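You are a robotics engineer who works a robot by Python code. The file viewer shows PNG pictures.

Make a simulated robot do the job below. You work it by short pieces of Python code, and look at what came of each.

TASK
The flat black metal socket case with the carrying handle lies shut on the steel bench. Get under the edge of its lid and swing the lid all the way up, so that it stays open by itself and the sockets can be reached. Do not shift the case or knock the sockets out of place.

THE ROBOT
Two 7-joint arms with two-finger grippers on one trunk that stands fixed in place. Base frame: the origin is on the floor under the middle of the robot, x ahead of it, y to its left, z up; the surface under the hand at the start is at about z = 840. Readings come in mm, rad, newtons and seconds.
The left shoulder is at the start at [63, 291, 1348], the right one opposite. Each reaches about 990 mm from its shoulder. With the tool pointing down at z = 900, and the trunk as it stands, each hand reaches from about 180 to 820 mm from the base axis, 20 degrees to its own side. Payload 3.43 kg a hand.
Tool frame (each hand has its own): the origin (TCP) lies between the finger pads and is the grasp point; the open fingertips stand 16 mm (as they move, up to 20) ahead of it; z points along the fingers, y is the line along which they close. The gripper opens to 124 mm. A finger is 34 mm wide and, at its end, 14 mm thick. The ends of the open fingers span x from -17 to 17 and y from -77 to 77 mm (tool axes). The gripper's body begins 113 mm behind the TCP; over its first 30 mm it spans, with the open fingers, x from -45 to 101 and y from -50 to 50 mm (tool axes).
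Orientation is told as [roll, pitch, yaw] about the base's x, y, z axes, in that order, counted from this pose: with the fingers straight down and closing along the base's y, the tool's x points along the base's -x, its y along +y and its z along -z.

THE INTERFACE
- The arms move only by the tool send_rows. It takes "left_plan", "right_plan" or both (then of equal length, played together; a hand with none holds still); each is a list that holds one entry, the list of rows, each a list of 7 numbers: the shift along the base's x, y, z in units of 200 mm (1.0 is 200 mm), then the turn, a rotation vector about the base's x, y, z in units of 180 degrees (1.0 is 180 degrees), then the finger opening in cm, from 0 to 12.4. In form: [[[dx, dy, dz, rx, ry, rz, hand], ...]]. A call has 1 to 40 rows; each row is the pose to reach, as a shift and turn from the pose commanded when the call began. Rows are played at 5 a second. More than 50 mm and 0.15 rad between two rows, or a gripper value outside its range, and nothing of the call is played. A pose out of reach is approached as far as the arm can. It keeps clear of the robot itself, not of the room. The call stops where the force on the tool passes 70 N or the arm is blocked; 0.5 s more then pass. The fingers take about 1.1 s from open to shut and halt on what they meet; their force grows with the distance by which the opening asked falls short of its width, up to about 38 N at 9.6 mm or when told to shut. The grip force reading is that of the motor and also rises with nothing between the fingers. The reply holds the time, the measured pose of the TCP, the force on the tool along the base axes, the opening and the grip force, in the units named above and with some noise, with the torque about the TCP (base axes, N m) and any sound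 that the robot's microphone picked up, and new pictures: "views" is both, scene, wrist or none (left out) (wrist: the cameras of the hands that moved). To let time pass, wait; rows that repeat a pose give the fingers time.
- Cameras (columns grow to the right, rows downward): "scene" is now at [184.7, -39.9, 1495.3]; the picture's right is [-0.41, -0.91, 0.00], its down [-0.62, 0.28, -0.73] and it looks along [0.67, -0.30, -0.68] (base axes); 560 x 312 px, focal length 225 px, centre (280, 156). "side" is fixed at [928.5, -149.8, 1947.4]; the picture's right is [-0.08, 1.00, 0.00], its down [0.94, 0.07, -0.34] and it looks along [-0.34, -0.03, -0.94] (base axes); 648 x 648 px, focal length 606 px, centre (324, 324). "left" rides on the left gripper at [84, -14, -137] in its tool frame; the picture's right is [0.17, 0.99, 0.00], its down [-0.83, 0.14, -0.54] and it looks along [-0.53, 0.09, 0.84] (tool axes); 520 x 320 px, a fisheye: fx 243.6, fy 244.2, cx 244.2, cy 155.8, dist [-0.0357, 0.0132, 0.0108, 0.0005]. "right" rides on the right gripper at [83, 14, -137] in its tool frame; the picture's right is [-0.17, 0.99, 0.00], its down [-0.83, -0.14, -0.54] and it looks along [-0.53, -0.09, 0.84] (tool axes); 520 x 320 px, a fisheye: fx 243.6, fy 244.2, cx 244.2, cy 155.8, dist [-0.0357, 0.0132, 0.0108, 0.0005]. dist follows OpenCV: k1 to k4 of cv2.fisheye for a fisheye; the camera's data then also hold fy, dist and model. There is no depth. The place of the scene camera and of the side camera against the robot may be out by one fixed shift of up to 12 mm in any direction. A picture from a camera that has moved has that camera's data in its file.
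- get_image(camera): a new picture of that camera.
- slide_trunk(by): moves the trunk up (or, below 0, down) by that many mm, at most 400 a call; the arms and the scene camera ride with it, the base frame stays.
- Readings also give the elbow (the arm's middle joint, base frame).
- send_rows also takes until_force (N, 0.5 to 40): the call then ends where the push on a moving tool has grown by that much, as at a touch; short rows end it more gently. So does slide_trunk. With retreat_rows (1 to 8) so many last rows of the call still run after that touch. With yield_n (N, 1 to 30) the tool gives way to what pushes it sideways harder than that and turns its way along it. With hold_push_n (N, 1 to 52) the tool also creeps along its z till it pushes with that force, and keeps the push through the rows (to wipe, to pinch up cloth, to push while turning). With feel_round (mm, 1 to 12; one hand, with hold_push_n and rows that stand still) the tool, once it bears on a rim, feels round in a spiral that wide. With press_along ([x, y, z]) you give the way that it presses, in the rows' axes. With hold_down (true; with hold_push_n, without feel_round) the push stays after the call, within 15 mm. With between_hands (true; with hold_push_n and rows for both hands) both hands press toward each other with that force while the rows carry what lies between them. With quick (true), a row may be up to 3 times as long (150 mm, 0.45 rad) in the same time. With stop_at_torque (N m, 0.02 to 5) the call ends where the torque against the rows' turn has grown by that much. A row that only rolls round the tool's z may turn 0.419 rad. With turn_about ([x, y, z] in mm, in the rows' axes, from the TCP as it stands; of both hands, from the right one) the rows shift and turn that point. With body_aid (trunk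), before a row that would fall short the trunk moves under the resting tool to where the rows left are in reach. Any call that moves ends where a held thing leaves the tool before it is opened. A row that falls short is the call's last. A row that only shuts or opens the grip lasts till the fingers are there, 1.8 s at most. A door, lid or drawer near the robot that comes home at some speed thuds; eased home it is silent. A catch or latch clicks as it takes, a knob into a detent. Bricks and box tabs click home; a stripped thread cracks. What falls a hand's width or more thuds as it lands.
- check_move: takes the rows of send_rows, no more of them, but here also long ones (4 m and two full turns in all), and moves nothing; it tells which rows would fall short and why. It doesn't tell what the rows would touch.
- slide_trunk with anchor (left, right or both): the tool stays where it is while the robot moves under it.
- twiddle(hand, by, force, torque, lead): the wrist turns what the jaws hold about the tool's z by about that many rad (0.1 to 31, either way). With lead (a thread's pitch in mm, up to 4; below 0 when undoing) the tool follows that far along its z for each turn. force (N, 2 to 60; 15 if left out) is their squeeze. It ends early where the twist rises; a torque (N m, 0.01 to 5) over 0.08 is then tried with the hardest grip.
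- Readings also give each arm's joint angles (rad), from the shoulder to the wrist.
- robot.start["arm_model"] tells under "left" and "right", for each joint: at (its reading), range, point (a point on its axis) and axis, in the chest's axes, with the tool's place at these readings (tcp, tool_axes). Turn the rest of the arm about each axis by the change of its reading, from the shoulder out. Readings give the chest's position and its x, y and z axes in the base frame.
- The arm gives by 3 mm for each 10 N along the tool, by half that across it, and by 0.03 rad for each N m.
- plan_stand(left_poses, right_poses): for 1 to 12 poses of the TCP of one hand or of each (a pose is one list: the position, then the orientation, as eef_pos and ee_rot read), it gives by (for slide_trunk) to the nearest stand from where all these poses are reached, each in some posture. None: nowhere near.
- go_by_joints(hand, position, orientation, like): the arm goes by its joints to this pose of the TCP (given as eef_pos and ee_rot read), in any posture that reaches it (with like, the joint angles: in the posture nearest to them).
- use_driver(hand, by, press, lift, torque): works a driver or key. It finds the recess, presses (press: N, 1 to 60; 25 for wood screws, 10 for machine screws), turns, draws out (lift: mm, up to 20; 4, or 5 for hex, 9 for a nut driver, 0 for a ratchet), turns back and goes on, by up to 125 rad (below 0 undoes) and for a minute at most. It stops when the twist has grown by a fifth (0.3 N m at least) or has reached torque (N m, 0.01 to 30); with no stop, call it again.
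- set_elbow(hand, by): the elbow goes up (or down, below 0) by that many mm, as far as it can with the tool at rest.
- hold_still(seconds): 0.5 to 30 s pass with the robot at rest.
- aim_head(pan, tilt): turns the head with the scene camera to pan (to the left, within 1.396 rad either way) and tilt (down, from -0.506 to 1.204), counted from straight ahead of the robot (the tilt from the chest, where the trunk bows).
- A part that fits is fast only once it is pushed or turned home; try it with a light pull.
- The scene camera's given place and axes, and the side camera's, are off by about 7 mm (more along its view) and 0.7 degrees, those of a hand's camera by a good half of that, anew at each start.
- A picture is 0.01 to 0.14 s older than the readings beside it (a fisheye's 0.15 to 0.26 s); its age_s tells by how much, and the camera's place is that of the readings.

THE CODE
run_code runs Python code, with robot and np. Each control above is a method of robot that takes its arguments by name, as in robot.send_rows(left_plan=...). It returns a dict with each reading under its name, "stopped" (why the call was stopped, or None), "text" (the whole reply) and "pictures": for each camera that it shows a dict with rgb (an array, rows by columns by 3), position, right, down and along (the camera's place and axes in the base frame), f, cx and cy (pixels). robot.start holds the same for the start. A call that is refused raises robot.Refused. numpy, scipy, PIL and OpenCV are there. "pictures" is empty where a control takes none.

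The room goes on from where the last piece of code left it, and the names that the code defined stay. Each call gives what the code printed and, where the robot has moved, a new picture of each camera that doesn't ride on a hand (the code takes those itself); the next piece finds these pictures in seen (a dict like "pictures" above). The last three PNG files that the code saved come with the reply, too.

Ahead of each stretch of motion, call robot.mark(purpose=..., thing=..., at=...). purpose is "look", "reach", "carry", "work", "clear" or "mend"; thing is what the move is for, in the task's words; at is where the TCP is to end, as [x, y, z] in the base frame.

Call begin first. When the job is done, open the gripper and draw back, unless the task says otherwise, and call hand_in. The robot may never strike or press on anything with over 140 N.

Request:
begin()

```text
The code runs in /workdir/runs/start0.
time: 0.0
left_eef_pos: [501.7, 101.0, 1383.3]
left_ee_rot: [0.001, 0.0, 0.001]
left_wrist_force: [-0.6, 0.6, -0.2]
left_ft_torque: [-0.01, -0.02, 0.0]
left_finger_gap: 124.1
left_finger_force: 0.0
left_joint angles: [2.951, 0.108, -2.04, 1.438, -1.459, 1.004, 2.712]
left_elbow: [288.0, 303.2, 1662.4]
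right_eef_pos: [519.5, -389.2, 1306.7]
right_ee_rot: [0.0, 0.0, 0.0]
right_wrist_force: [-0.3, 1.0, 0.3]
right_ft_torque: [-0.02, -0.01, -0.01]
right_finger_gap: 124.1
right_finger_force: 0.2
right_joint angles: [-0.086, 2.56, 0.637, 1.689, -1.321, 0.812, 2.356]
right_elbow: [240.4, -486.3, 1627.3]
trunk travel left (down, up): [-499.0, 91.0]
chest position: [43.7, 0.0, 1355.2]
chest axes: [[0.9221, 0.0004, -0.3869], [-0.0004, 1.0, 0.0], [0.3869, 0.0002, 0.9221]]
head pan, tilt: [-0.421, 0.747]
at 0 s; pictures: scene, side
```

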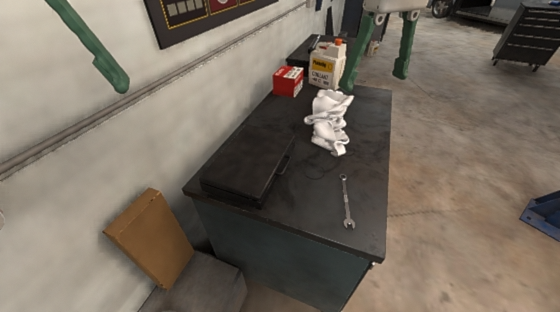

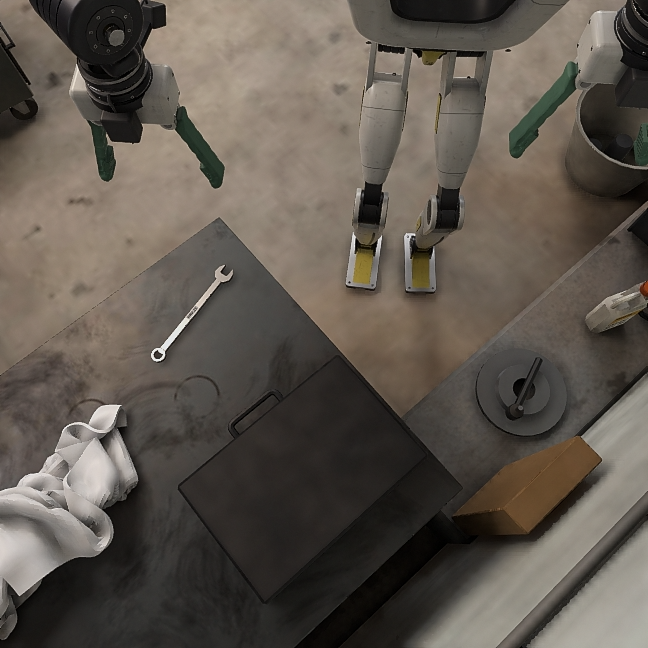

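```python
from PIL import Image
import cv2, os
print(robot.start.keys())
print(robot.start['arm_model'])
P={}
for c in ['scene','side','left','right']:
    r=robot.get_image(camera=c)
    P[c]=r['pictures'][c]
    print(c,{k:v for k,v in P[c].items() if k!='rgb'})
def up(p,box,s,name,gamma=1.0):
    im=p['rgb'][box[1]:box[3],box[0]:box[2]].astype(np.float32)/255
    im=im**gamma
    im=cv2.resize(im,None,fx=s,fy=s,interpolation=cv2.INTER_CUBIC)
    Image.fromarray((np.clip(im,0,1)*255).astype(np.uint8)).save(name)
up(P['scene'],(170,110,330,230),6,'a.png',0.55)
up(P['side'],(160,330,480,630),3.2,'b.png',0.6)
Image.fromarray(np.vstack([P['left']['rgb'],P['right']['rgb']])).resize((1040,1280)).save('c.png')
```

```text
dict_keys(['stopped', 'text', 'time', 'left_eef_pos', 'left_ee_rot', 'left_wrist_force', 'left_ft_torque', 'left_finger_gap', 'left_finger_force', 'left_joint angles', 'left_elbow', 'right_eef_pos', 'right_ee_rot', 'right_wrist_force', 'right_ft_torque', 'right_finger_gap', 'right_finger_force', 'right_joint angles', 'right_elbow', 'trunk travel left (down, up)', 'chest position', 'chest axes', 'head pan, tilt', 'pictures', 'arm_model'])
{'left': {'at': [2.95222, 0.10838, -2.03977, 1.43885, -1.45997, 1.00287, 2.71259], 'range': [[-1.15192, 2.96706], [-0.40143, 2.56563], [-2.56563, 2.56563], [0.03491, 2.51327], [-1.46608, 1.46608], [-2.00713, 2.00713], [-3.00197, 3.00197]], 'point': [[20.0, 216.0, 0.0], [20.0, 291.0, 0.0], [41.6, 303.5, 112.7], [106.9, 304.1, 376.0], [243.6, 73.5, 445.0], [317.0, 101.7, 429.0], [338.3, 101.7, 378.3]], 'axis': [[0.0, -1.0, 0.0], [-0.9821, 0.0, 0.1882], [-0.1871, -0.1082, -0.9764], [0.8669, 0.4493, -0.2159], [-0.1247, -0.2239, -0.9666], [-0.3838, 0.9092, -0.1611], [-0.387, 0.0, 0.9221]], 'slides': [False, False, False, False,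 False, False, False], 'tcp': [411.8, 101.7, 203.1], 'tool_axes': [[-0.9221, -0.0004, -0.387], [-0.0003, 1.0, -0.0002], [0.387, 0.0, -0.9221]]}, 'right': {'at': [-0.08482, 2.56005, 0.63739, 1.68983, -1.32104, 0.81228, 2.35672], 'range': [[-1.15192, 2.96706], [-0.40143, 2.56563], [-2.56563, 2.56563], [0.03491, 2.51327], [-1.46608, 1.46608], [-2.00713, 2.00713], [-3.00197, 3.00197]], 'point': [[20.0, -216.1, 0.0], [20.0, -291.0, 0.0], [28.2, -354.4, 96.1], [73.9, -486.4, 328.6], [303.1, -348.3, 399.3], [362.5, -389.5, 364.3], [383.7, -389.4, 313.6]], 'axis': [[0.0, -1.0, 0.0], [-0.9964, 0.0, 0.0848], [0.0708, -0.5494, 0.8326], [-0.5556, 0.6715, 0.4903], [0.1687, -0.4865, 0.8573], [0.6516, 0.7076, 0.2733], [0.3863, 0.0005, -0.9224]], 'slides': [False, False, False, False, False, False, False], 'tcp': [457.1, -389.4, 138.3], 'tool_axes': [[-0.9224, -0.0002, -0.3863], [-0.0004, 1.0, 0.0004], [0.3863, 0.0005, -0.9224]]}}
scene {'position': array([ 184.7,  -39.9, 1495.3]), 'right': array([-0.4079, -0.913 ,  0.    ]), 'down': array([-0.6207,  0.2773, -0.7333]), 'along': array([ 0.6696, -0.2991, -0.6799]), 'f': 225.1, 'cx': 280.0, 'cy': 156.0, 'age_s': 0.034}
side {'position': array([ 928.5, -149.8, 1947.4]), 'right': array([-0.0786,  0.9969,  0.    ]), 'down': array([ 0.9388,  0.074 , -0.3365]), 'along': array([-0.3354, -0.0265, -0.9417]), 'f': 606.1, 'cx': 324.0, 'cy': 324.0, 'age_s': 0.069}
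left {'position': array([ 419.8,   86.4, 1518.8]), 'right': array([-0.1685,  0.9857, -0.0015]), 'down': array([0.8304, 0.1428, 0.5387]), 'along': array([ 0.5312,  0.0896, -0.8425]), 'f': 243.6, 'cx': 244.2, 'cy': 155.8, 'fy': 244.2, 'dist': array([-0.0357,  0.0132,  0.0108,  0.0005]), 'model': 'fisheye', 'age_s': 0.199}
right {'position': array([ 436.7, -373.7, 1444. ]), 'right': array([0.1655, 0.9862, 0.0012]), 'down': array([ 0.8313, -0.1402,  0.5377]), 'along': array([ 0.5305, -0.088 , -0.8431]), 'f': 243.6, 'cx': 244.2, 'cy': 155.8, 'fy': 244.2, 'dist': array([-0.0357,  0.0132,  0.0108,  0.0005]), 'model': 'fisheye', 'age_s': 0.212}
at 0 s; pictures: a.png, b.png, c.png
```

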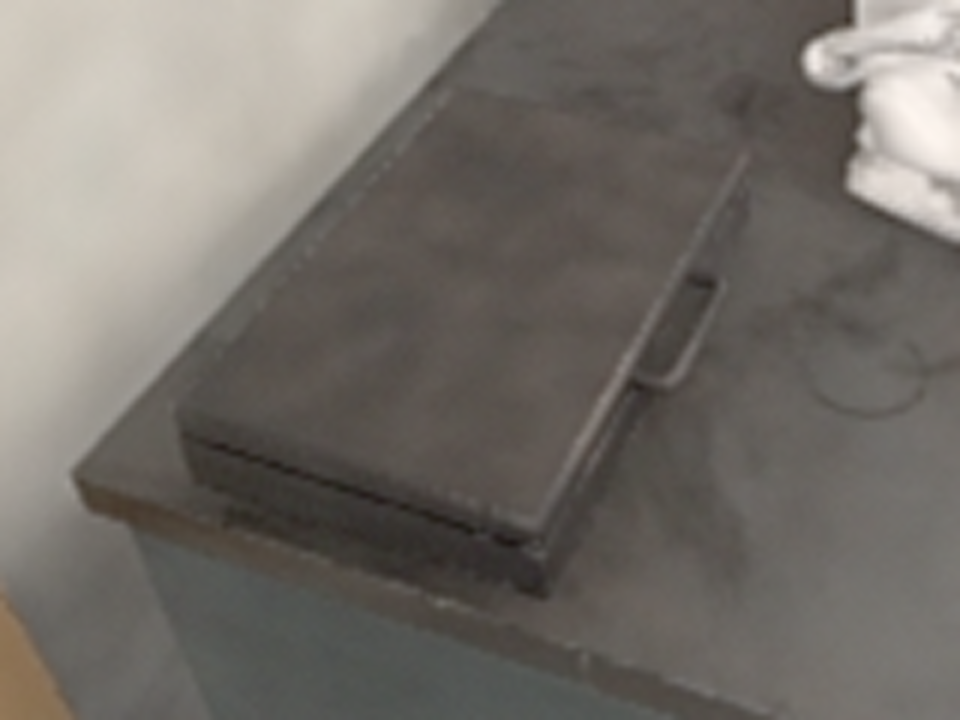

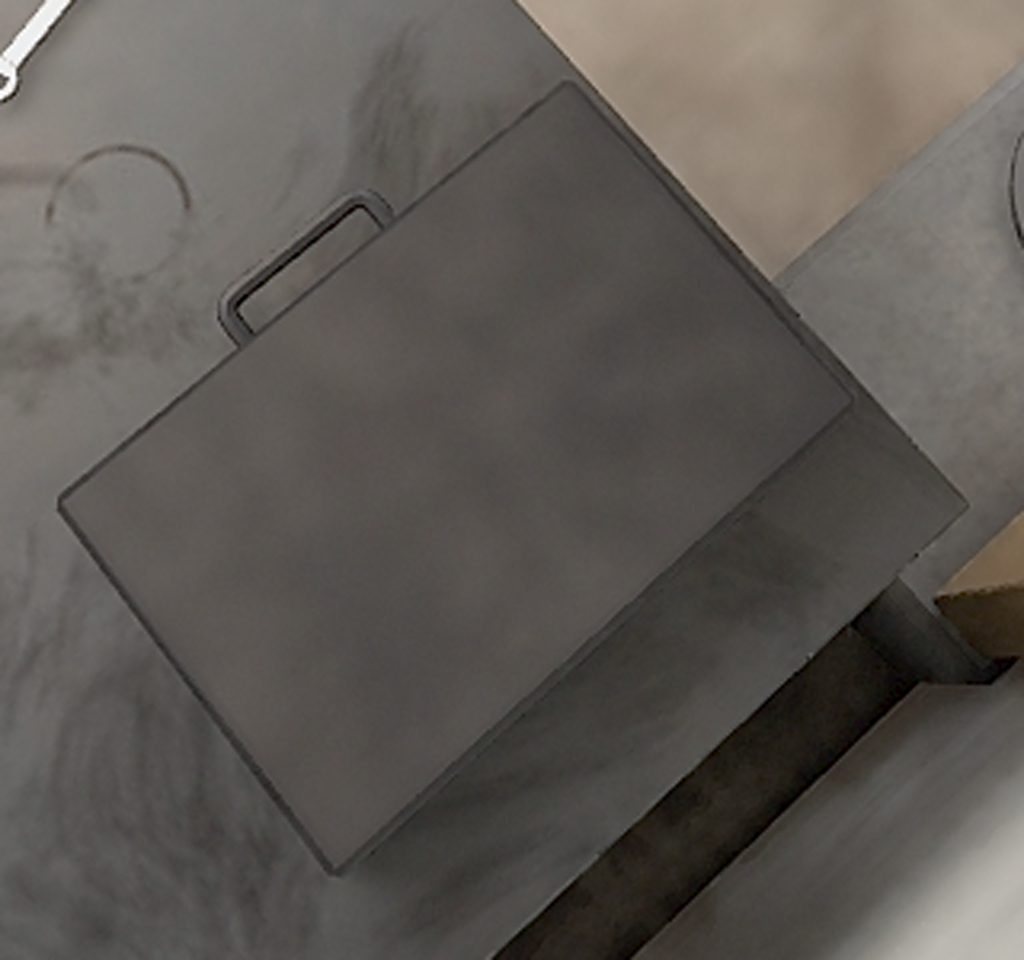

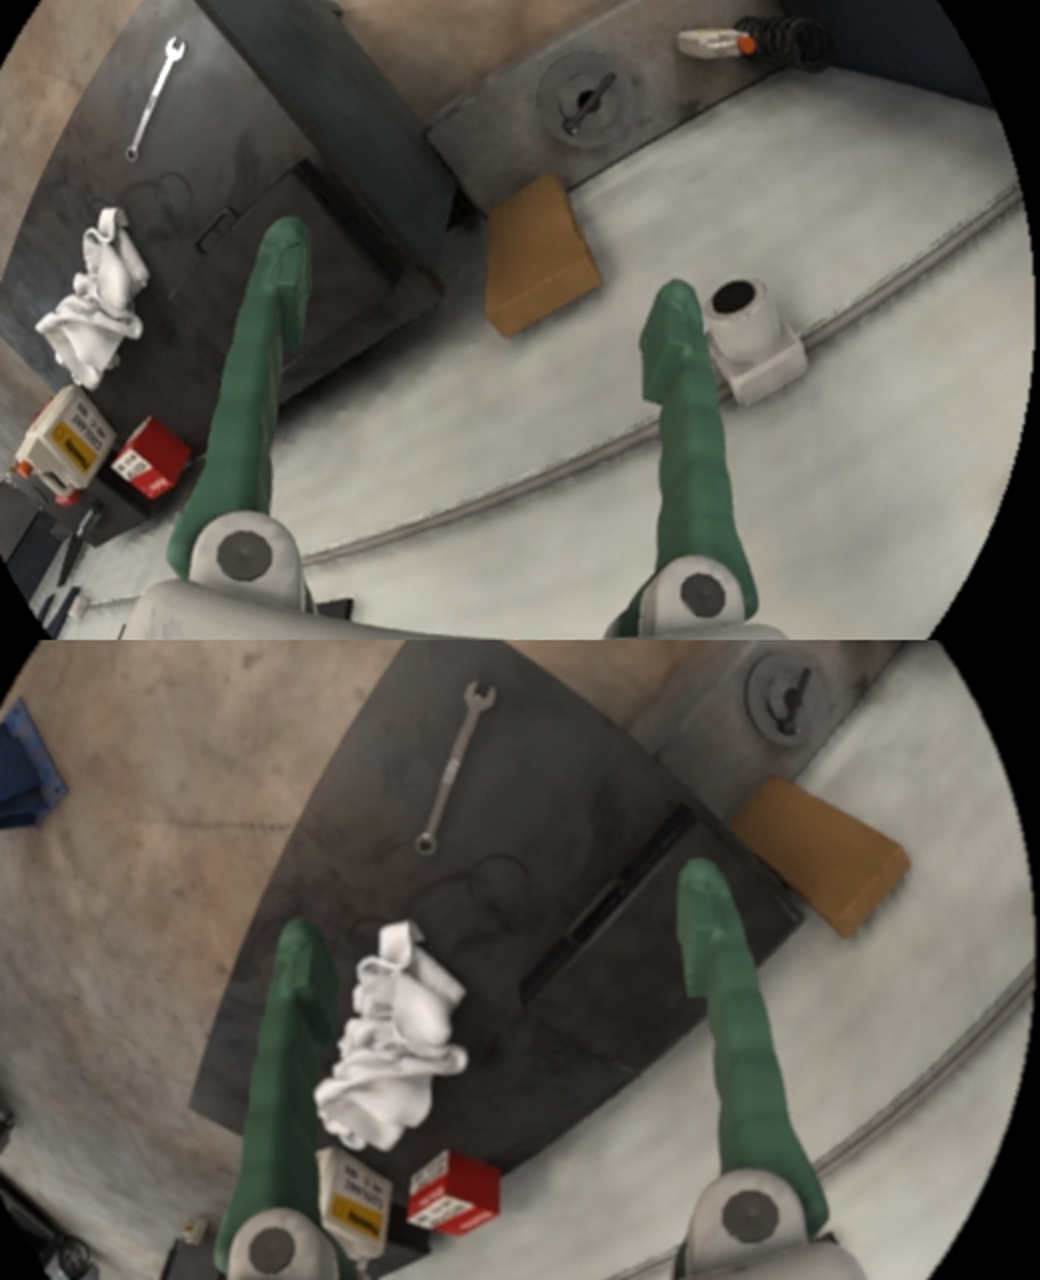

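```python
from scipy.spatial.transform import Rotation as Ro
from scipy.optimize import least_squares
def ray(p,u,v):
    if p.get('model')=='fisheye':
        K=np.array([[p['f'],0,p['cx']],[0,p['fy'],p['cy']],[0,0,1]])
        x,y=cv2.fisheye.undistortPoints(np.array([[[u,v]]],float),K,np.array(p['dist'],float))[0,0]
    else:
        x,y=(u-p['cx'])/p['f'],(v-p['cy'])/p['f']
    d=x*p['right']+y*p['down']+p['along']
    return np.array(p['position']),d/np.linalg.norm(d)
def proj(p,X):
    X=np.atleast_2d(X)-p['position']
    c=np.stack([X@p['right'],X@p['down'],X@p['along']],1)
    if p.get('model')=='fisheye':
        r=np.hypot(c[:,0],c[:,1]);th=np.arctan2(r,c[:,2]);k=p['dist']
        td=th*(1+k[0]*th**2+k[1]*th**4+k[2]*th**6+k[3]*th**8)
        return np.stack([p['cx']+p['f']*td*c[:,0]/r,p['cy']+p['fy']*td*c[:,1]/r],1)
    return np.stack([p['cx']+p['f']*c[:,0]/c[:,2],p['cy']+p['f']*c[:,1]/c[:,2]],1)
def onz(p,u,v,z):
    o,d=ray(p,u,v);return o+d*(z-o[2])/d[2]
def tri(obs):
    A=np.zeros((3,3));b=np.zeros(3);R=[]
    for p,u,v in obs:
        o,d=ray(p,u,v);M=np.eye(3)-np.outer(d,d);A+=M;b+=M@o;R.append((o,M))
    X=np.linalg.solve(A,b)
    return X,[round(float(np.linalg.norm(M@(X-o))),1) for o,M in R]
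def avg(c,n=8):
    ps=[robot.get_image(camera=c)['pictures'][c] for i in range(n)]
    p=dict(ps[-1]);p['rgb']=np.mean([q['rgb'].astype(np.float32) for q in ps],0)
    for k in ['position','right','down','along']: p[k]=np.mean([q[k] for q in ps],0)
    return p
def up(p,box,s,name,gamma=1.0,gain=1.0,pts=None):
    im=p['rgb'][box[1]:box[3],box[0]:box[2]].astype(np.float32)/255
    im=np.clip(im*gain,0,1)**gamma
    im=cv2.resize(im,None,fx=s,fy=s,interpolation=cv2.INTER_CUBIC)
    im=np.ascontiguousarray((np.clip(im,0,1)*255).astype(np.uint8))
    if pts is not None:
        for u,v in proj(p,pts):
            cv2.circle(im,(int(round((u-box[0]+.5)*s-.5)),int(round((v-box[1]+.5)*s-.5))),2,(255,0,0),-1)
    Image.fromarray(im).save(name)
for c in P: P[c]=avg(c)
up(P['scene'],(170,110,330,230),7,'a.png',0.8,2.8)
up(P['right'],(240,60,420,230),6,'b.png',0.8,2.8)
up(P['left'],(70,60,230,220),6,'c.png',0.8,2.8)
def sd(u,v): return (P['side'],160+u/3.2-.5,330+v/3.2-.5)
def sc(u,v): return (P['scene'],170+u/6-.5,110+v/6-.5)
for n,a,b in [('front near',(567,82),(538,522)),('front far',(60,502),(748,150)),('back near',(853,398),(177,402)),('back far',(335,873),(450,88)),('bench corner',(968,506),(75,472))]:
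    print(n,tri([sd(*a),sc(*b)]))
print(tri([(P['side'],219,217),(P['scene'],385,257)]))
print(tri([(P['side'],158,354),(P['scene'],343,177),(P['left'],65.5,77),(P['right'],213,101.5)]))
```

```text
front near (array([ 615.12461465, -155.25612726,  909.39135738]), [3.5, 3.5])
front far (array([ 861.45963772, -402.94625574,  908.47090654]), [5.1, 5.1])
back near (array([777.87748346,   6.63547039, 913.22965738]), [3.9, 3.9])
back far (array([1026.60932534, -237.59285836,  905.02967846]), [1.4, 1.4])
bench corner (array([821.15117679,  81.3243441 , 838.2080539 ]), [5.6, 5.6])
(array([ 315.89422878, -420.41809449,  845.35872172]), [5.9, 5.9])
(array([ 625.19905198, -490.18152665,  851.8906135 ]), [3.2, 12.9, 6.7, 7.6])
at 0 s; pictures: a.png, b.png, c.png
```

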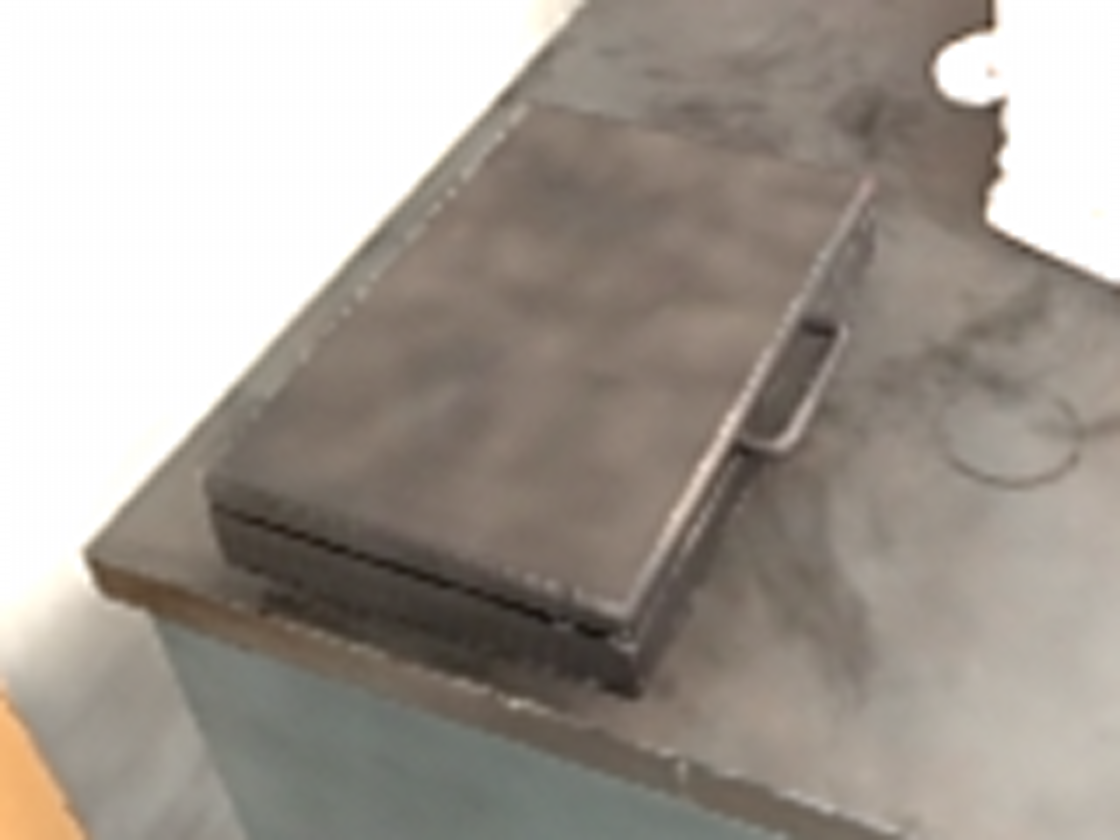

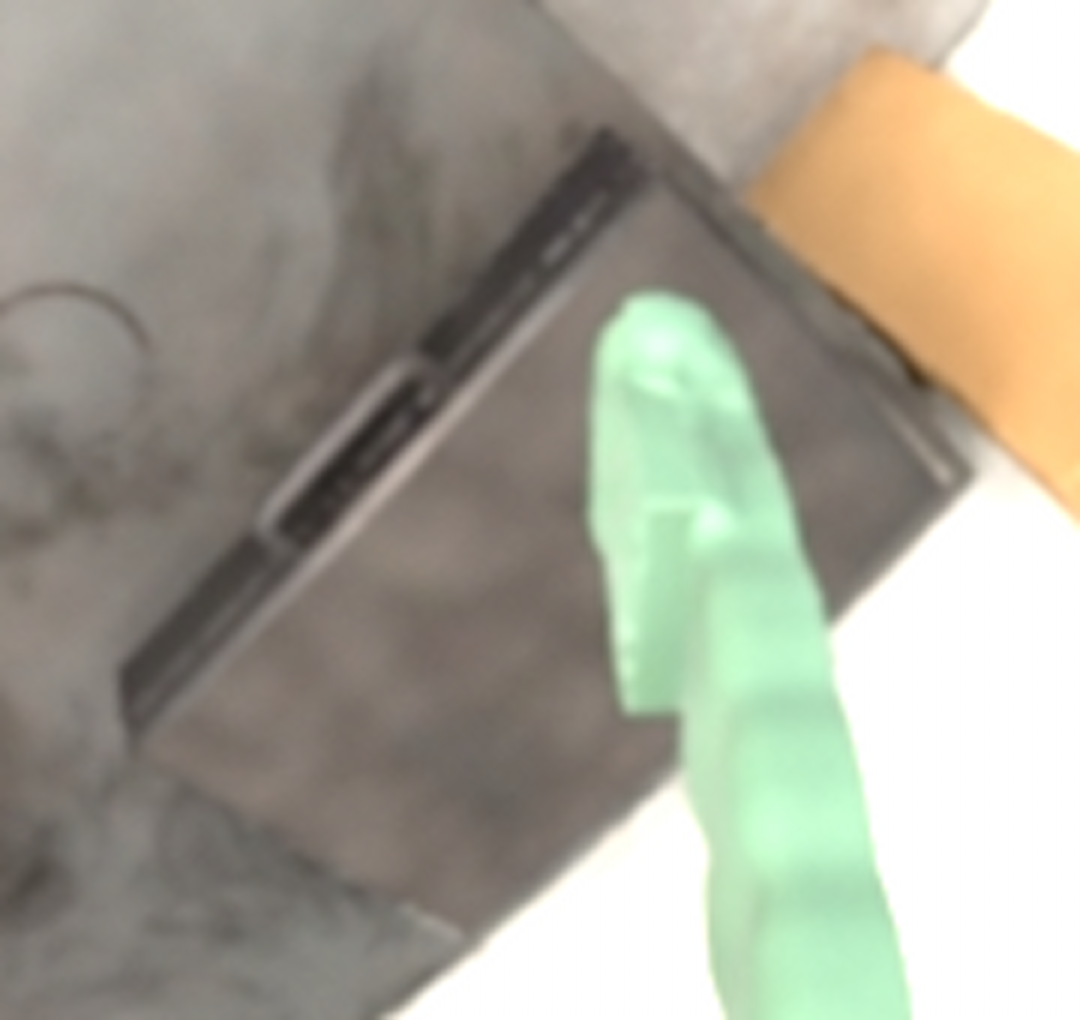

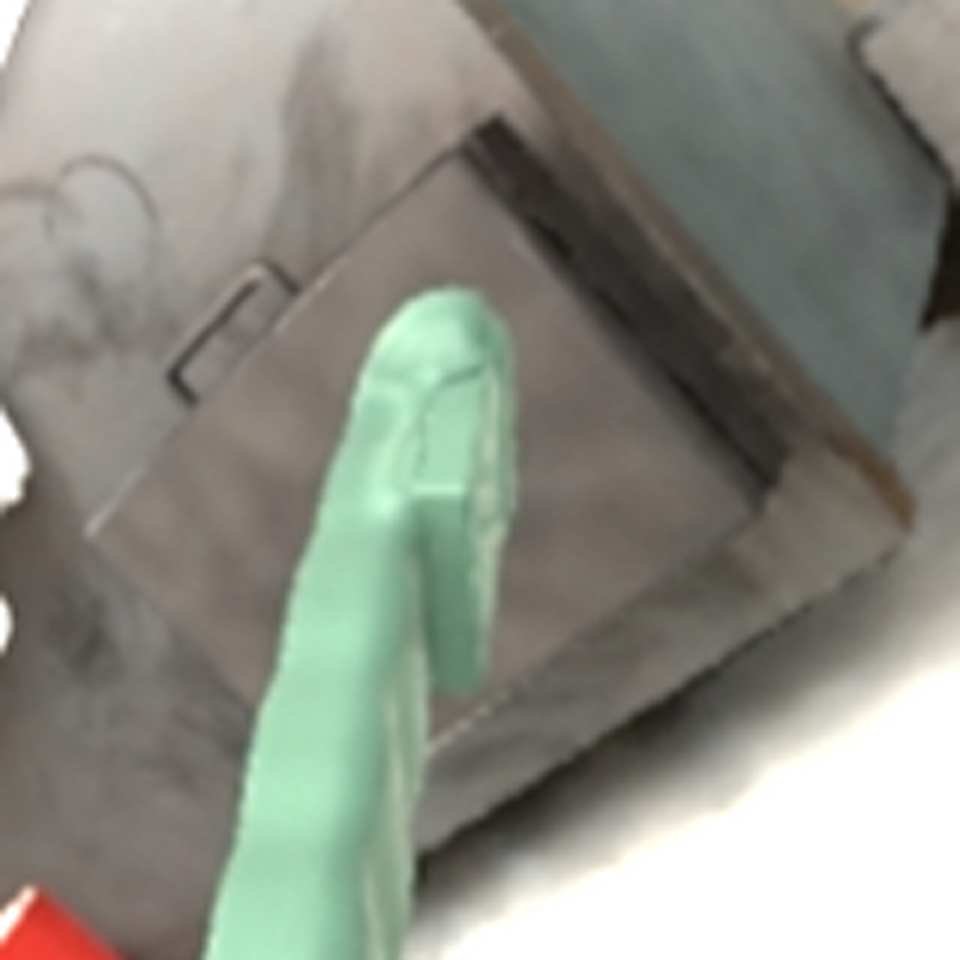

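```python
up(P['side'],(60,80,260,210),5,'a.png',0.8,1.5)
up(P['scene'],(320,0,440,110),8,'b.png',0.8,1.3)
up(P['scene'],(30,0,150,110),8,'c.png',0.8,1.2)
a=np.array([1,-1,0])/2**.5;b=np.array([1,1,0])/2**.5;Z=np.array([0,0,1.])
C0=np.array([615,-155,0.])
def cf(X): X=np.array(X)-C0; return np.round([X@a,X@b,X[2]],1)
def W(s,d,z): return C0+s*a+d*b+z*Z
R0=np.diag([-1.,1,-1])
def Rt(p,yaw=0):
    p=np.radians(p);z=b*np.cos(p)-Z*np.sin(p);x=-a;R=np.stack([x,np.cross(z,x),z],1)
    return Ro.from_euler('z',yaw,degrees=True).as_matrix()@R
def rpy(R): return Ro.from_matrix(R@R0.T).as_euler('xyz')
def Rof(e): return Ro.from_euler('xyz',e).as_matrix()@R0
# wall foot
for uv in [(648,374),(590,428),(355,645),(445,545)]: print('wall foot',cf(onz(P['side'],*uv,0)))
poses=[]
for th,p in [(0,10),(30,20),(60,35),(90,55),(105,60)]:
    t=np.radians(th);E=W(60,230-230*np.cos(t),890+230*np.sin(t));R=Rt(p)
    T=E+R[:,1]*30
    poses.append(list(T)+list(rpy(R)))
    print(th,np.round(poses[-1],2),robot.plan_stand(right_poses=[poses[-1]])['text'])
print(robot.plan_stand(right_poses=poses))
```

```text
wall foot [-936.1  527.2    0. ]
wall foot [-653.5  521.4    0. ]
wall foot [333.7 497.7   0. ]
wall foot [-51.5 472.1   0. ]
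0 [ 6.6111e+02 -1.9374e+02  9.1954e+02  1.4000e+00  0.0000e+00 -7.9000e-01] by: 0.0
30 [ 6.86470e+02 -1.68380e+02  1.03319e+03  1.22000e+00  0.00000e+00
 -7.90000e-01] by: 0.0
60 [ 7.50910e+02 -1.03940e+02  1.11376e+03  9.60000e-01  0.00000e+00
 -7.90000e-01] by: 0.0
90 [ 8.37440e+02 -1.74200e+01  1.13721e+03  6.10000e-01  0.00000e+00
 -7.90000e-01] by: -100.0
105 [ 8.80530e+02  2.56700e+01  1.12716e+03  5.20000e-01  0.00000e+00
 -7.90000e-01] by: None
{'stopped': None, 'text': 'by: None', 'by': None, 'pictures': {}}
at 0 s; pictures: scene, side, a.png, b.png, c.png
```

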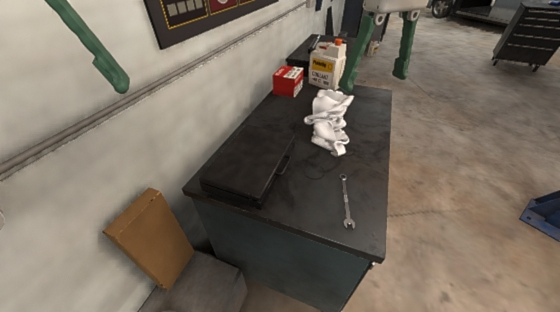

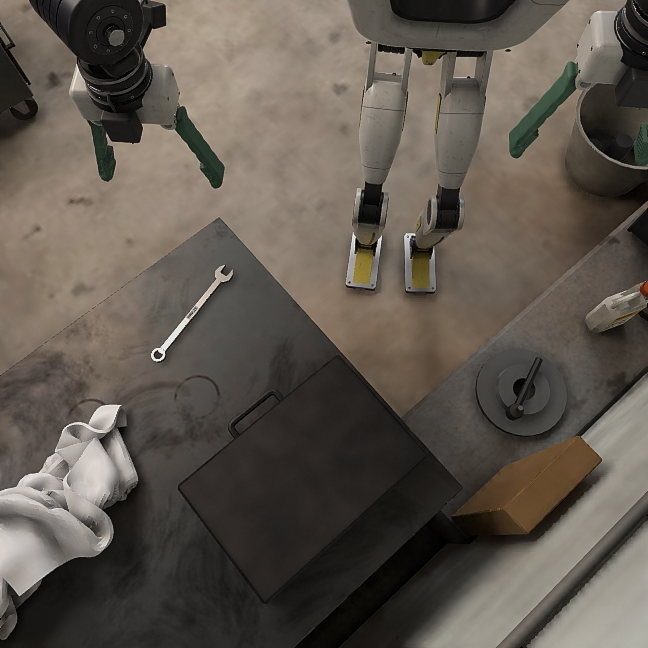

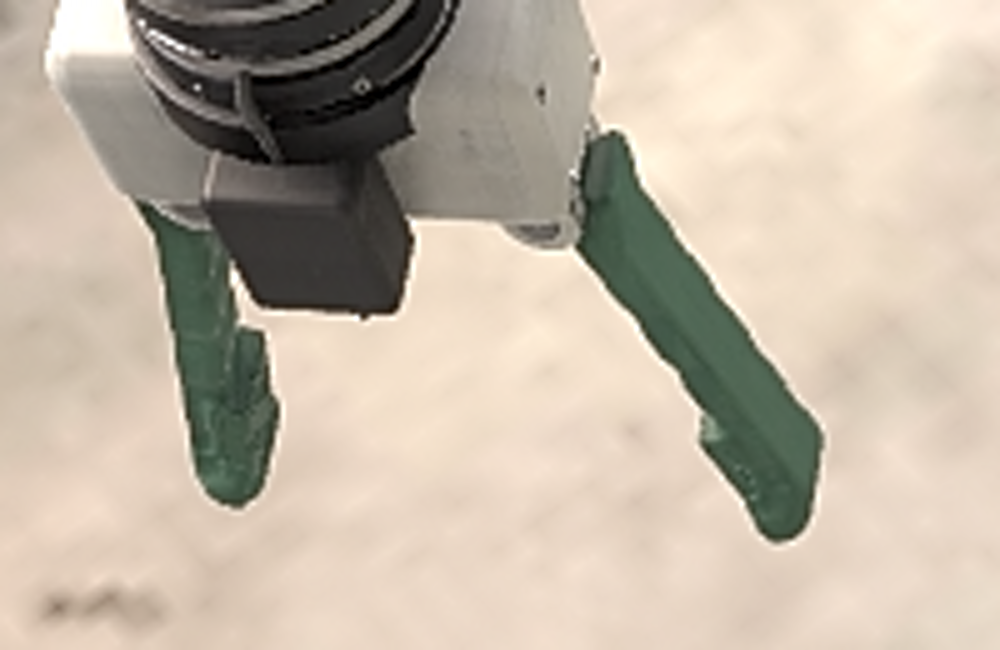

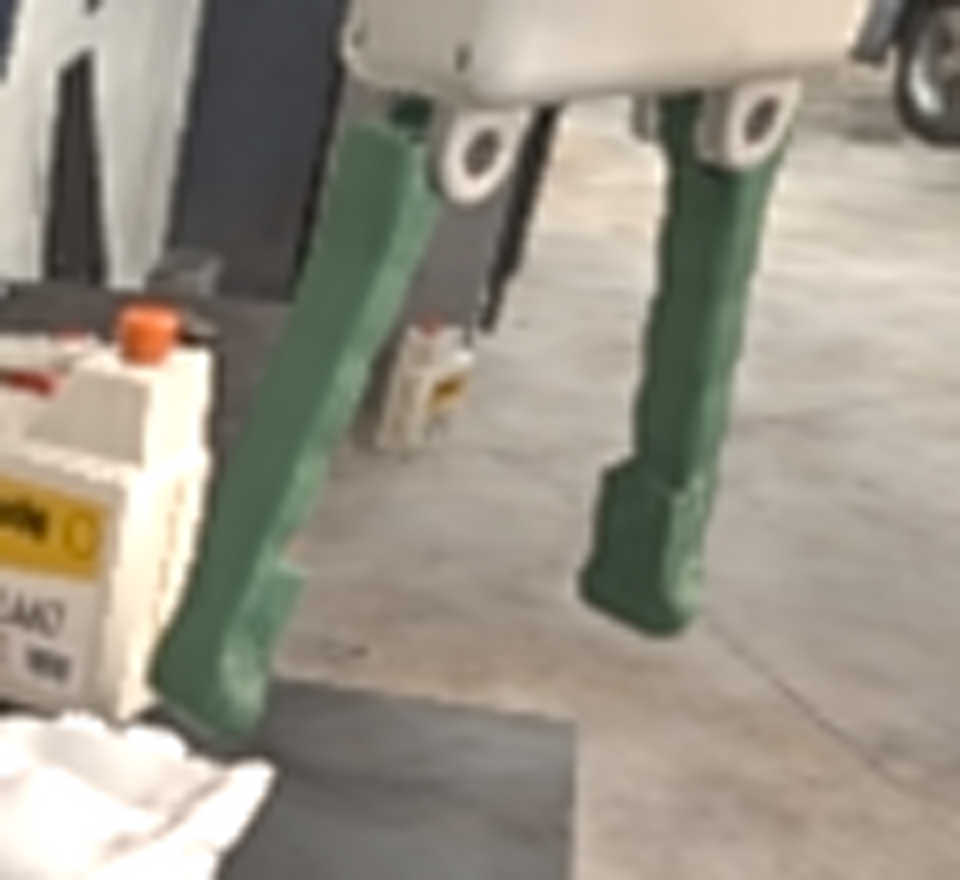

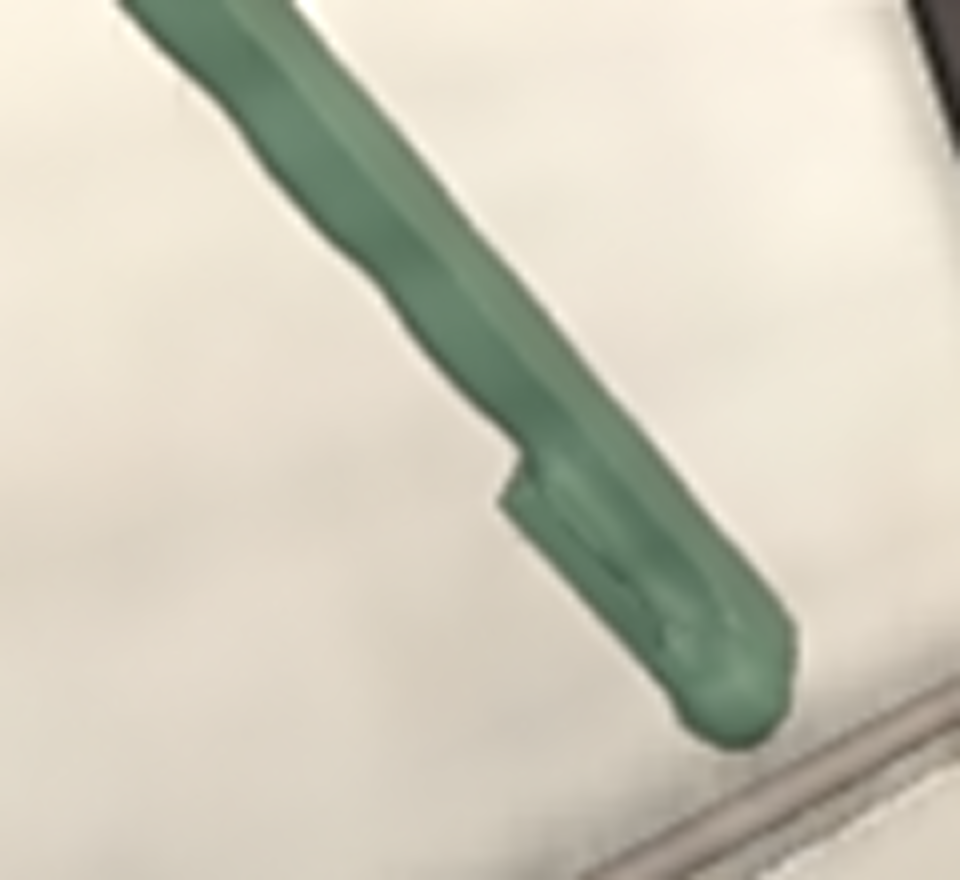

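```python
def pe(p,box,s,u,v): return (p,box[0]+(u+.5)/s-.5,box[1]+(v+.5)/s-.5)
S=lambda u,v:pe(P['scene'],(170,110),7,u,v); Rr=lambda u,v:pe(P['right'],(240,60),6,u,v); L=lambda u,v:pe(P['left'],(70,60),6,u,v)
for n,o in [('handle near',[sd(366,197),S(785,447),Rr(408,362),L(263,267)]),('handle far',[sd(226,305),S(843,322),Rr(265,522),L(168,377)]),
  ('top FN',[sd(567,82),S(626,610),Rr(657,178),L(455,152)]),('top FF',[sd(60,502),S(872,178),Rr(135,742),L(87,535)]),('top BN',[sd(853,398),S(204,475),L(757,512)]),
  ('bot FN',[S(637,695),Rr(607,128),L(499,117)]),('bot BN',[S(225,562),L(790,458)]),
  ('box top1',[(P['side'],602,460),(P['scene'],105,232),(P['left'],300,141)]),('box top2',[(P['side'],526,535),(P['scene'],161,192),(P['left'],253,168)])]:
    X,e=tri(o);print(n,cf(X),e)
for dd in [380,430,480]:
    o,d=ray(P['left'],375,165);t=(dd-(o-C0)@b)/(d@b);print('outlet',cf(o+t*d))
def Rl(th,p=0):
    # left hand along +a, pitched down by p, rolled with the lid by th
    p=np.radians(p);z=a*np.cos(p)-Z*np.sin(p);x=-b;R=np.stack([x,np.cross(z,x),z],1)
    return Ro.from_rotvec(-a*np.radians(th)).as_matrix()@R
print(Rl(90))
def rows(p0,Rs,ps):
    return [[*((np.array(T)-p0)/200),*(Ro.from_matrix(R@Rs.T).as_rotvec()/np.pi),g/10] for T,R,g in ps]
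st=robot.start
pl=np.array(st['left_eef_pos']);RL0=Rof(st['left_ee_rot'])
ps=[(W(-90,30,930),Rl(0,5),60),(W(-15,30,920),Rl(0,5),60)]
for th in [15,30,45,60,75,90,105,120]:
    t=np.radians(th);ps.append((W(10,230-200*np.cos(t),890+200*np.sin(t)),Rl(th,5),40))
print(robot.check_move(left_plan=[rows(pl,RL0,ps)])['text'])
print(robot.plan_stand(left_poses=[list(T)+list(rpy(R)) for T,R,g in ps])['text'])
```

```text
handle near [128.1 -22.  906.4] [4.2, 11.6, 7.2, 3.1]
handle far [221.4 -22.1 910.3] [2.4, 9.8, 5.4, 4.4]
top FN [  1.7   5.  913.7] [2.6, 8.9, 6.2, 4.1]
top FF [347.5   3.  913.7] [2.0, 10.3, 5.9, 3.2]
top BN [  2.1 231.1 914.7] [3.7, 6.3, 6.7]
bot FN [  1.6   4.9 848.5] [10.5, 6.6, 4.9]
bot BN [ 24.3 257.6 805.1] [3.3, 3.3]
box top1 [-245.3  444.3  828.4] [9.5, 11.2, 10.2]
box top2 [-45.8 443.1 800.8] [18.3, 33.5, 21.4]
outlet [-376.3  380.  1169.5]
outlet [-386.   430.  1119.3]
outlet [-395.8  480.  1069. ]
[[-5.55111512e-17 -7.07106781e-01  7.07106781e-01]
 [-7.85046229e-17 -7.07106781e-01 -7.07106781e-01]
 [ 1.00000000e+00 -1.11022302e-16 -1.01465364e-17]]
left hand would fall short: row 1, 2, 3, 4, 5, 6, 7, 8, 9, 10 (row 1: joint 5, 7 at its end (1 is at the shoulder); short by 437.0 mm and 1.466 rad; another posture of the arm reaches the last pose; with body_aid the robot looks for a place from which the rows are in reach)
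solution.py:74: UserWarning: Gimbal lock detected. Setting third angle to zero since it is not possible to uniquely determine all angles.
by: -200.0
at 0 s; pictures: scene, side
```

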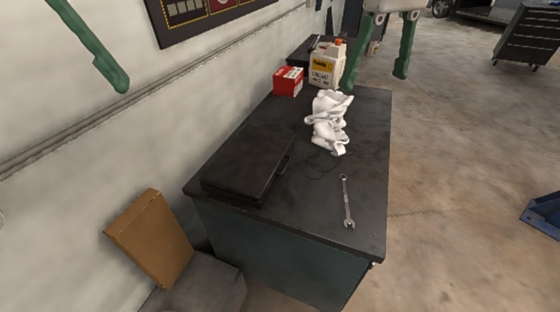

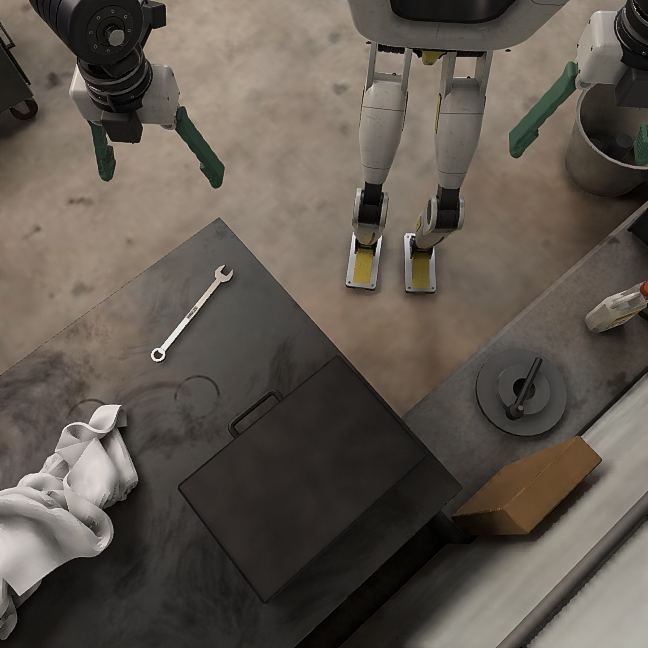

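```python
OB={'hn':[sd(366,197),S(785,447),Rr(408,362),L(263,267)],'hf':[sd(226,305),S(843,322),Rr(265,522),L(168,377)],
 'tFN':[sd(567,82),S(626,610),Rr(657,178),L(455,152)],'tFF':[sd(60,502),S(872,178),Rr(135,742),L(87,535)],'tBN':[sd(853,398),S(204,475),L(757,512)],
 'tBF':[sd(335,873),S(527,103)],
 'bFN':[S(637,695),Rr(607,128),L(499,117)],'bench1':[sd(968,506),S(85,552),Rr(968,478),L(905,537)],'bench2':[(P['side'],219,217),(P['scene'],385,257)],
 'ring':[(P['side'],158,354),(P['scene'],343,177),(P['left'],65.5,77),(P['right'],213,101.5)],
 'jaw':[(P['side'],222,275),(P['scene'],349,221),(P['left'],87,25),(P['right'],239,31)],
 'stain':[sd(119,213),S(1012,437),Rr(55,378),L(98,215)]}
def corr(p,x):
    q=dict(p);R=Ro.from_rotvec(x[3:]).as_matrix();q['position']=p['position']+x[:3]
    for k in ['right','down','along']: q[k]=R@p[k]
    return q
cams=list(P);names=list(OB)
def res(x):
    Q={id(P[c]):corr(P[c],x[6*i:6*i+6]) for i,c in enumerate(cams)};r=[]
    for j,n in enumerate(names):
        X=x[24+3*j:27+3*j]
        for p,u,v in OB[n]: r+=list((proj(Q[id(p)],X)[0]-[u,v])/0.8)
    for i,c in enumerate(cams):
        s=1 if i<2 else .55
        r+=list(x[6*i:6*i+3]/(6*s))+list(x[6*i+3:6*i+6]/(0.009*s))
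    return np.array(r)
x0=np.r_[np.zeros(24),np.concatenate([tri(OB[n])[0] for n in names])]
sol=least_squares(res,x0,x_scale='jac',loss='soft_l1')
for j,n in enumerate(names): print(n,cf(sol.x[24+3*j:27+3*j]))
print(np.round(sol.x[:24].reshape(4,6),3),sol.cost)
CORR={c:sol.x[6*i:6*i+6] for i,c in enumerate(cams)}
AM=st['arm_model']
def fk(h,q,chest=None,full=False):
    m=AM[h];cp,ca=chest or (np.array(st['chest position']),np.array(st['chest axes']).T)
    R=np.eye(3);t=np.zeros(3);pts=[];ax=[]
    for i in range(7):
        p=np.array(m['point'][i]);w=np.array(m['axis'][i]);w=w/np.linalg.norm(w)
        pts.append(cp+ca@(R@p+t));ax.append(ca@R@w)
        Ri=cv2.Rodrigues(w*(q[i]-m['at'][i]))[0]
        t=R@(p-Ri@p)+t;R=R@Ri
    T=cp+ca@(R@np.array(m['tcp'])+t);Rw=ca@R@np.array(m['tool_axes']).T
    return (T,Rw,np.array(pts),np.array(ax)) if full else (T,Rw)
def ik(h,T,R,q0,chest=None,wc=0.3):
    lo,hi=np.array(AM[h]['range']).T;q0=np.clip(q0,lo+1e-3,hi-1e-3)
    def f(q):
        t,r=fk(h,q,chest);return np.r_[t-T,200*Ro.from_matrix(r@R.T).as_rotvec(),1.0*(q-q0),wc*((2*q-lo-hi)/(hi-lo))**3]
    s=least_squares(f,q0,bounds=(lo,hi),max_nfev=60);return s.x,np.linalg.norm(s.fun[:6])
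print(fk('right',st['right_joint angles']))
def interp(T0,Ra,T1,Rb,n):
    rv=Ro.from_matrix(Rb@Ra.T).as_rotvec()
    return [(T0+(T1-T0)*k/n,Ro.from_rotvec(rv*k/n).as_matrix()@Ra) for k in range(1,n+1)]
pr=np.array(st['right_eef_pos']);RR0=Rof(st['right_ee_rot'])
psr=[(W(60,-90,940),Rt(10),60),(W(60,-15,930),Rt(10),60)]
for th,p in [(15,12),(30,18),(45,22),(60,26),(75,30),(90,35),(105,35),(115,30)]:
    t=np.radians(th);psr.append((W(60,230-210*np.cos(t),895+210*np.sin(t)),Rt(p),50))
print(robot.check_move(right_plan=[rows(pr,RR0,psr)])['text'])
for h,p0,Rs,pp in [('right',pr,RR0,psr),('left',pl,RL0,ps)]:
    q=np.array(st[h+'_joint angles'])
    for T,R in interp(p0,Rs,pp[0][0],pp[0][1],8)+[(x[0],x[1]) for x in pp[1:]]:
        q,e=ik(h,T,R,q);print(h,cf(T),np.round(q,2),round(e,1),np.round(fk(h,q,full=True)[2][3]))
```

```text
hn [131.1 -16.9 903.9]
hf [225.1 -17.9 907.4]
tFN [  4.4   8.7 912.6]
tFF [352.6   7.9 910.1]
tBN [  5.4 235.8 917.6]
tBF [353.3 237.6 912.1]
bFN [  0.9   7.7 853.1]
bench1 [-15.4 318.8 848.3]
bench2 [ -17.4 -388.   844.3]
ring [ 247.8 -226.2  849.4]
jaw [  58.2 -275.8  852.2]
stain [ 240.7 -116.2  842.7]
[[ 9.427e+00  2.311e+00 -4.042e+00  7.000e-03 -1.000e-02 -1.000e-03]
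 [ 1.452e+00  1.109e+00 -1.829e+00 -3.000e-03 -5.000e-03  1.000e-03]
 [-2.650e-01  2.290e-01  8.980e-01  0.000e+00  1.000e-03  3.000e-03]
 [-1.974e+00 -1.302e+00  6.910e-01 -0.000e+00  2.000e-03 -2.000e-03]] 12.406709448535153
(array([ 519.05682325, -389.44607989, 1305.42998512]), array([[-1.00000389e+00, -4.97169299e-04, -1.28844606e-03],
       [-5.29587226e-04,  9.99999999e-01,  4.52479731e-04],
       [ 1.28831273e-03,  5.06298873e-04, -1.00000391e+00]]))
right hand would fall short: row 1, 2, 3, 4, 5, 6, 7, 8, 9, 10 (row 1: joint 1, 7 at its end (1 is at the shoulder); short by 25.0 mm and 0.105 rad; another posture of the arm reaches the last pose; with body_aid the robot looks for a place from which the rows are in reach)
right [  93.3 -215.2 1260.9] [-0.14  2.38  0.71  1.8  -1.17  0.7   2.57] 0.0 [ 234. -542. 1585.]
right [  88.6 -197.3 1215. ] [-0.22  2.21  0.75  1.9  -1.01  0.56  2.72] 0.0 [ 225. -587. 1534.]
right [  83.8 -179.5 1169.2] [-0.33  2.06  0.76  1.97 -0.83  0.41  2.8 ] 0.0 [ 214. -620. 1482.]
right [  79.  -161.6 1123.4] [-0.48  1.95  0.74  2.02 -0.6   0.28  2.81] 0.0 [ 204. -640. 1434.]
right [  74.3 -143.7 1077.5] [-0.68  1.9   0.72  2.02 -0.29  0.18  2.79] 0.0 [ 202. -648. 1395.]
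right [  69.5 -125.8 1031.7] [-0.94  1.93  0.71  1.98  0.09  0.12  2.76] 0.0 [ 218. -644. 1359.]
right [  64.8 -107.9  985.8] [-1.15  2.09  0.56  1.85  0.6   0.08  2.81] 0.0 [ 270. -616. 1325.]
right [ 60. -90. 940.] [-1.15  2.49  0.09  1.75  1.2  -0.2   3.  ] 29.1 [ 371. -521. 1322.]
right [ 60. -15. 930.] [-1.15  2.57  0.24  1.71  1.02 -0.3   3.  ] 46.1 [ 390. -494. 1323.]
right [ 60.   27.2 949.4] [-1.15  2.57  0.37  1.69  0.89 -0.32  3.  ] 42.8 [ 392. -491. 1325.]
right [  60.    48.1 1000. ] [-1.15  2.44  0.64  1.73  0.6  -0.24  3.  ] 22.8 [ 370. -523. 1328.]
right [  60.    81.5 1043.5] [-1.15  2.4   0.88  1.74  0.32 -0.22  3.  ] 26.0 [ 364. -532. 1333.]
right [  60.   125.  1076.9] [-1.15  2.44  1.07  1.67  0.08 -0.18  3.  ] 38.6 [ 375. -517. 1339.]
right [  60.   175.6 1097.8] [-1.15  2.56  1.26  1.47 -0.23 -0.04  3.  ] 49.2 [ 402. -475. 1345.]
right [  60.  230. 1105.] [-1.15  2.57  1.3   1.47 -0.26 -0.05  3.  ] 76.7 [ 402. -474. 1346.]
right [  60.   284.4 1097.8] [-1.15  2.57  1.28  1.48 -0.18 -0.08  3.  ] 121.2 [ 402. -475. 1346.]
right [  60.   318.7 1085.3] [-1.15  2.57  1.24  1.49 -0.1  -0.09  3.  ] 151.0 [ 402. -475. 1344.]
left [-239.7   92.  1326.6] [ 2.66  0.31 -1.66  1.62 -1.47  0.65  3.  ] 6.6 [ 353.  378. 1586.]
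left [-218.4   83.2 1270. ] [ 2.35  0.42 -1.4   1.7  -1.47  0.4   3.  ] 34.6 [ 399.  417. 1488.]
left [-197.    74.3 1213.3] [ 1.9   0.49 -1.03  1.86 -1.47  0.04  3.  ] 44.6 [ 414.  450. 1339.]
left [-175.6   65.5 1156.6] [ 1.44  0.44 -0.71  2.04 -1.47 -0.37  3.  ] 30.5 [ 382.  435. 1187.]
left [-154.2   56.6 1100. ] [ 1.24  0.43 -0.76  2.11 -1.25 -0.65  2.99] 0.0 [ 346.  431. 1126.]
left [-132.8   47.7 1043.3] [ 0.91  0.44 -0.78  2.06 -0.66 -0.7   2.44] 0.0 [ 259.  433. 1047.]
left [-111.4   38.9  986.7] [ 0.69  0.36 -0.82  1.9  -0.2  -0.47  2.02] 0.0 [ 189.  405. 1001.]
left [-90.  30. 930.] [ 0.58  0.24 -0.85  1.63  0.02 -0.11  1.87] 0.0 [153. 358. 978.]
left [-15.  30. 920.] [ 0.71  0.08 -0.86  1.37  0.01 -0.05  1.86] 0.0 [202. 298. 988.]
left [ 10.   36.8 941.8] [ 0.75  0.02 -0.77  1.34 -0.09 -0.07  2.09] 0.0 [215. 278. 993.]
left [ 10.   56.8 990. ] [ 0.76  0.02 -0.66  1.44 -0.23 -0.16  2.36] 0.0 [221. 281. 996.]
left [  10.    88.6 1031.4] [ 0.79  0.02 -0.53  1.47 -0.37 -0.21  2.64] 0.0 [ 235.  282. 1002.]
left [  10.   130.  1063.2] [ 0.84  0.01 -0.39  1.45 -0.52 -0.22  2.91] 0.0 [ 254.  281. 1013.]
left [  10.   178.2 1083.2] [ 0.89 -0.14 -0.05  1.34 -0.79 -0.28  3.  ] 0.0 [ 270.  237. 1026.]
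left [  10.  230. 1090.] [ 1.02 -0.28  0.38  1.14 -1.03 -0.43  3.  ] 0.0 [ 304.  197. 1061.]
left [  10.   281.8 1083.2] [ 1.18 -0.28  0.72  0.87 -1.12 -0.54  3.  ] 0.0 [ 345.  203. 1099.]
left [  10.   330.  1063.2] [ 1.33 -0.13  0.85  0.44 -1.06 -0.49  3.  ] 0.0 [ 383.  264. 1134.]
at 0 s; pictures: scene, side
```

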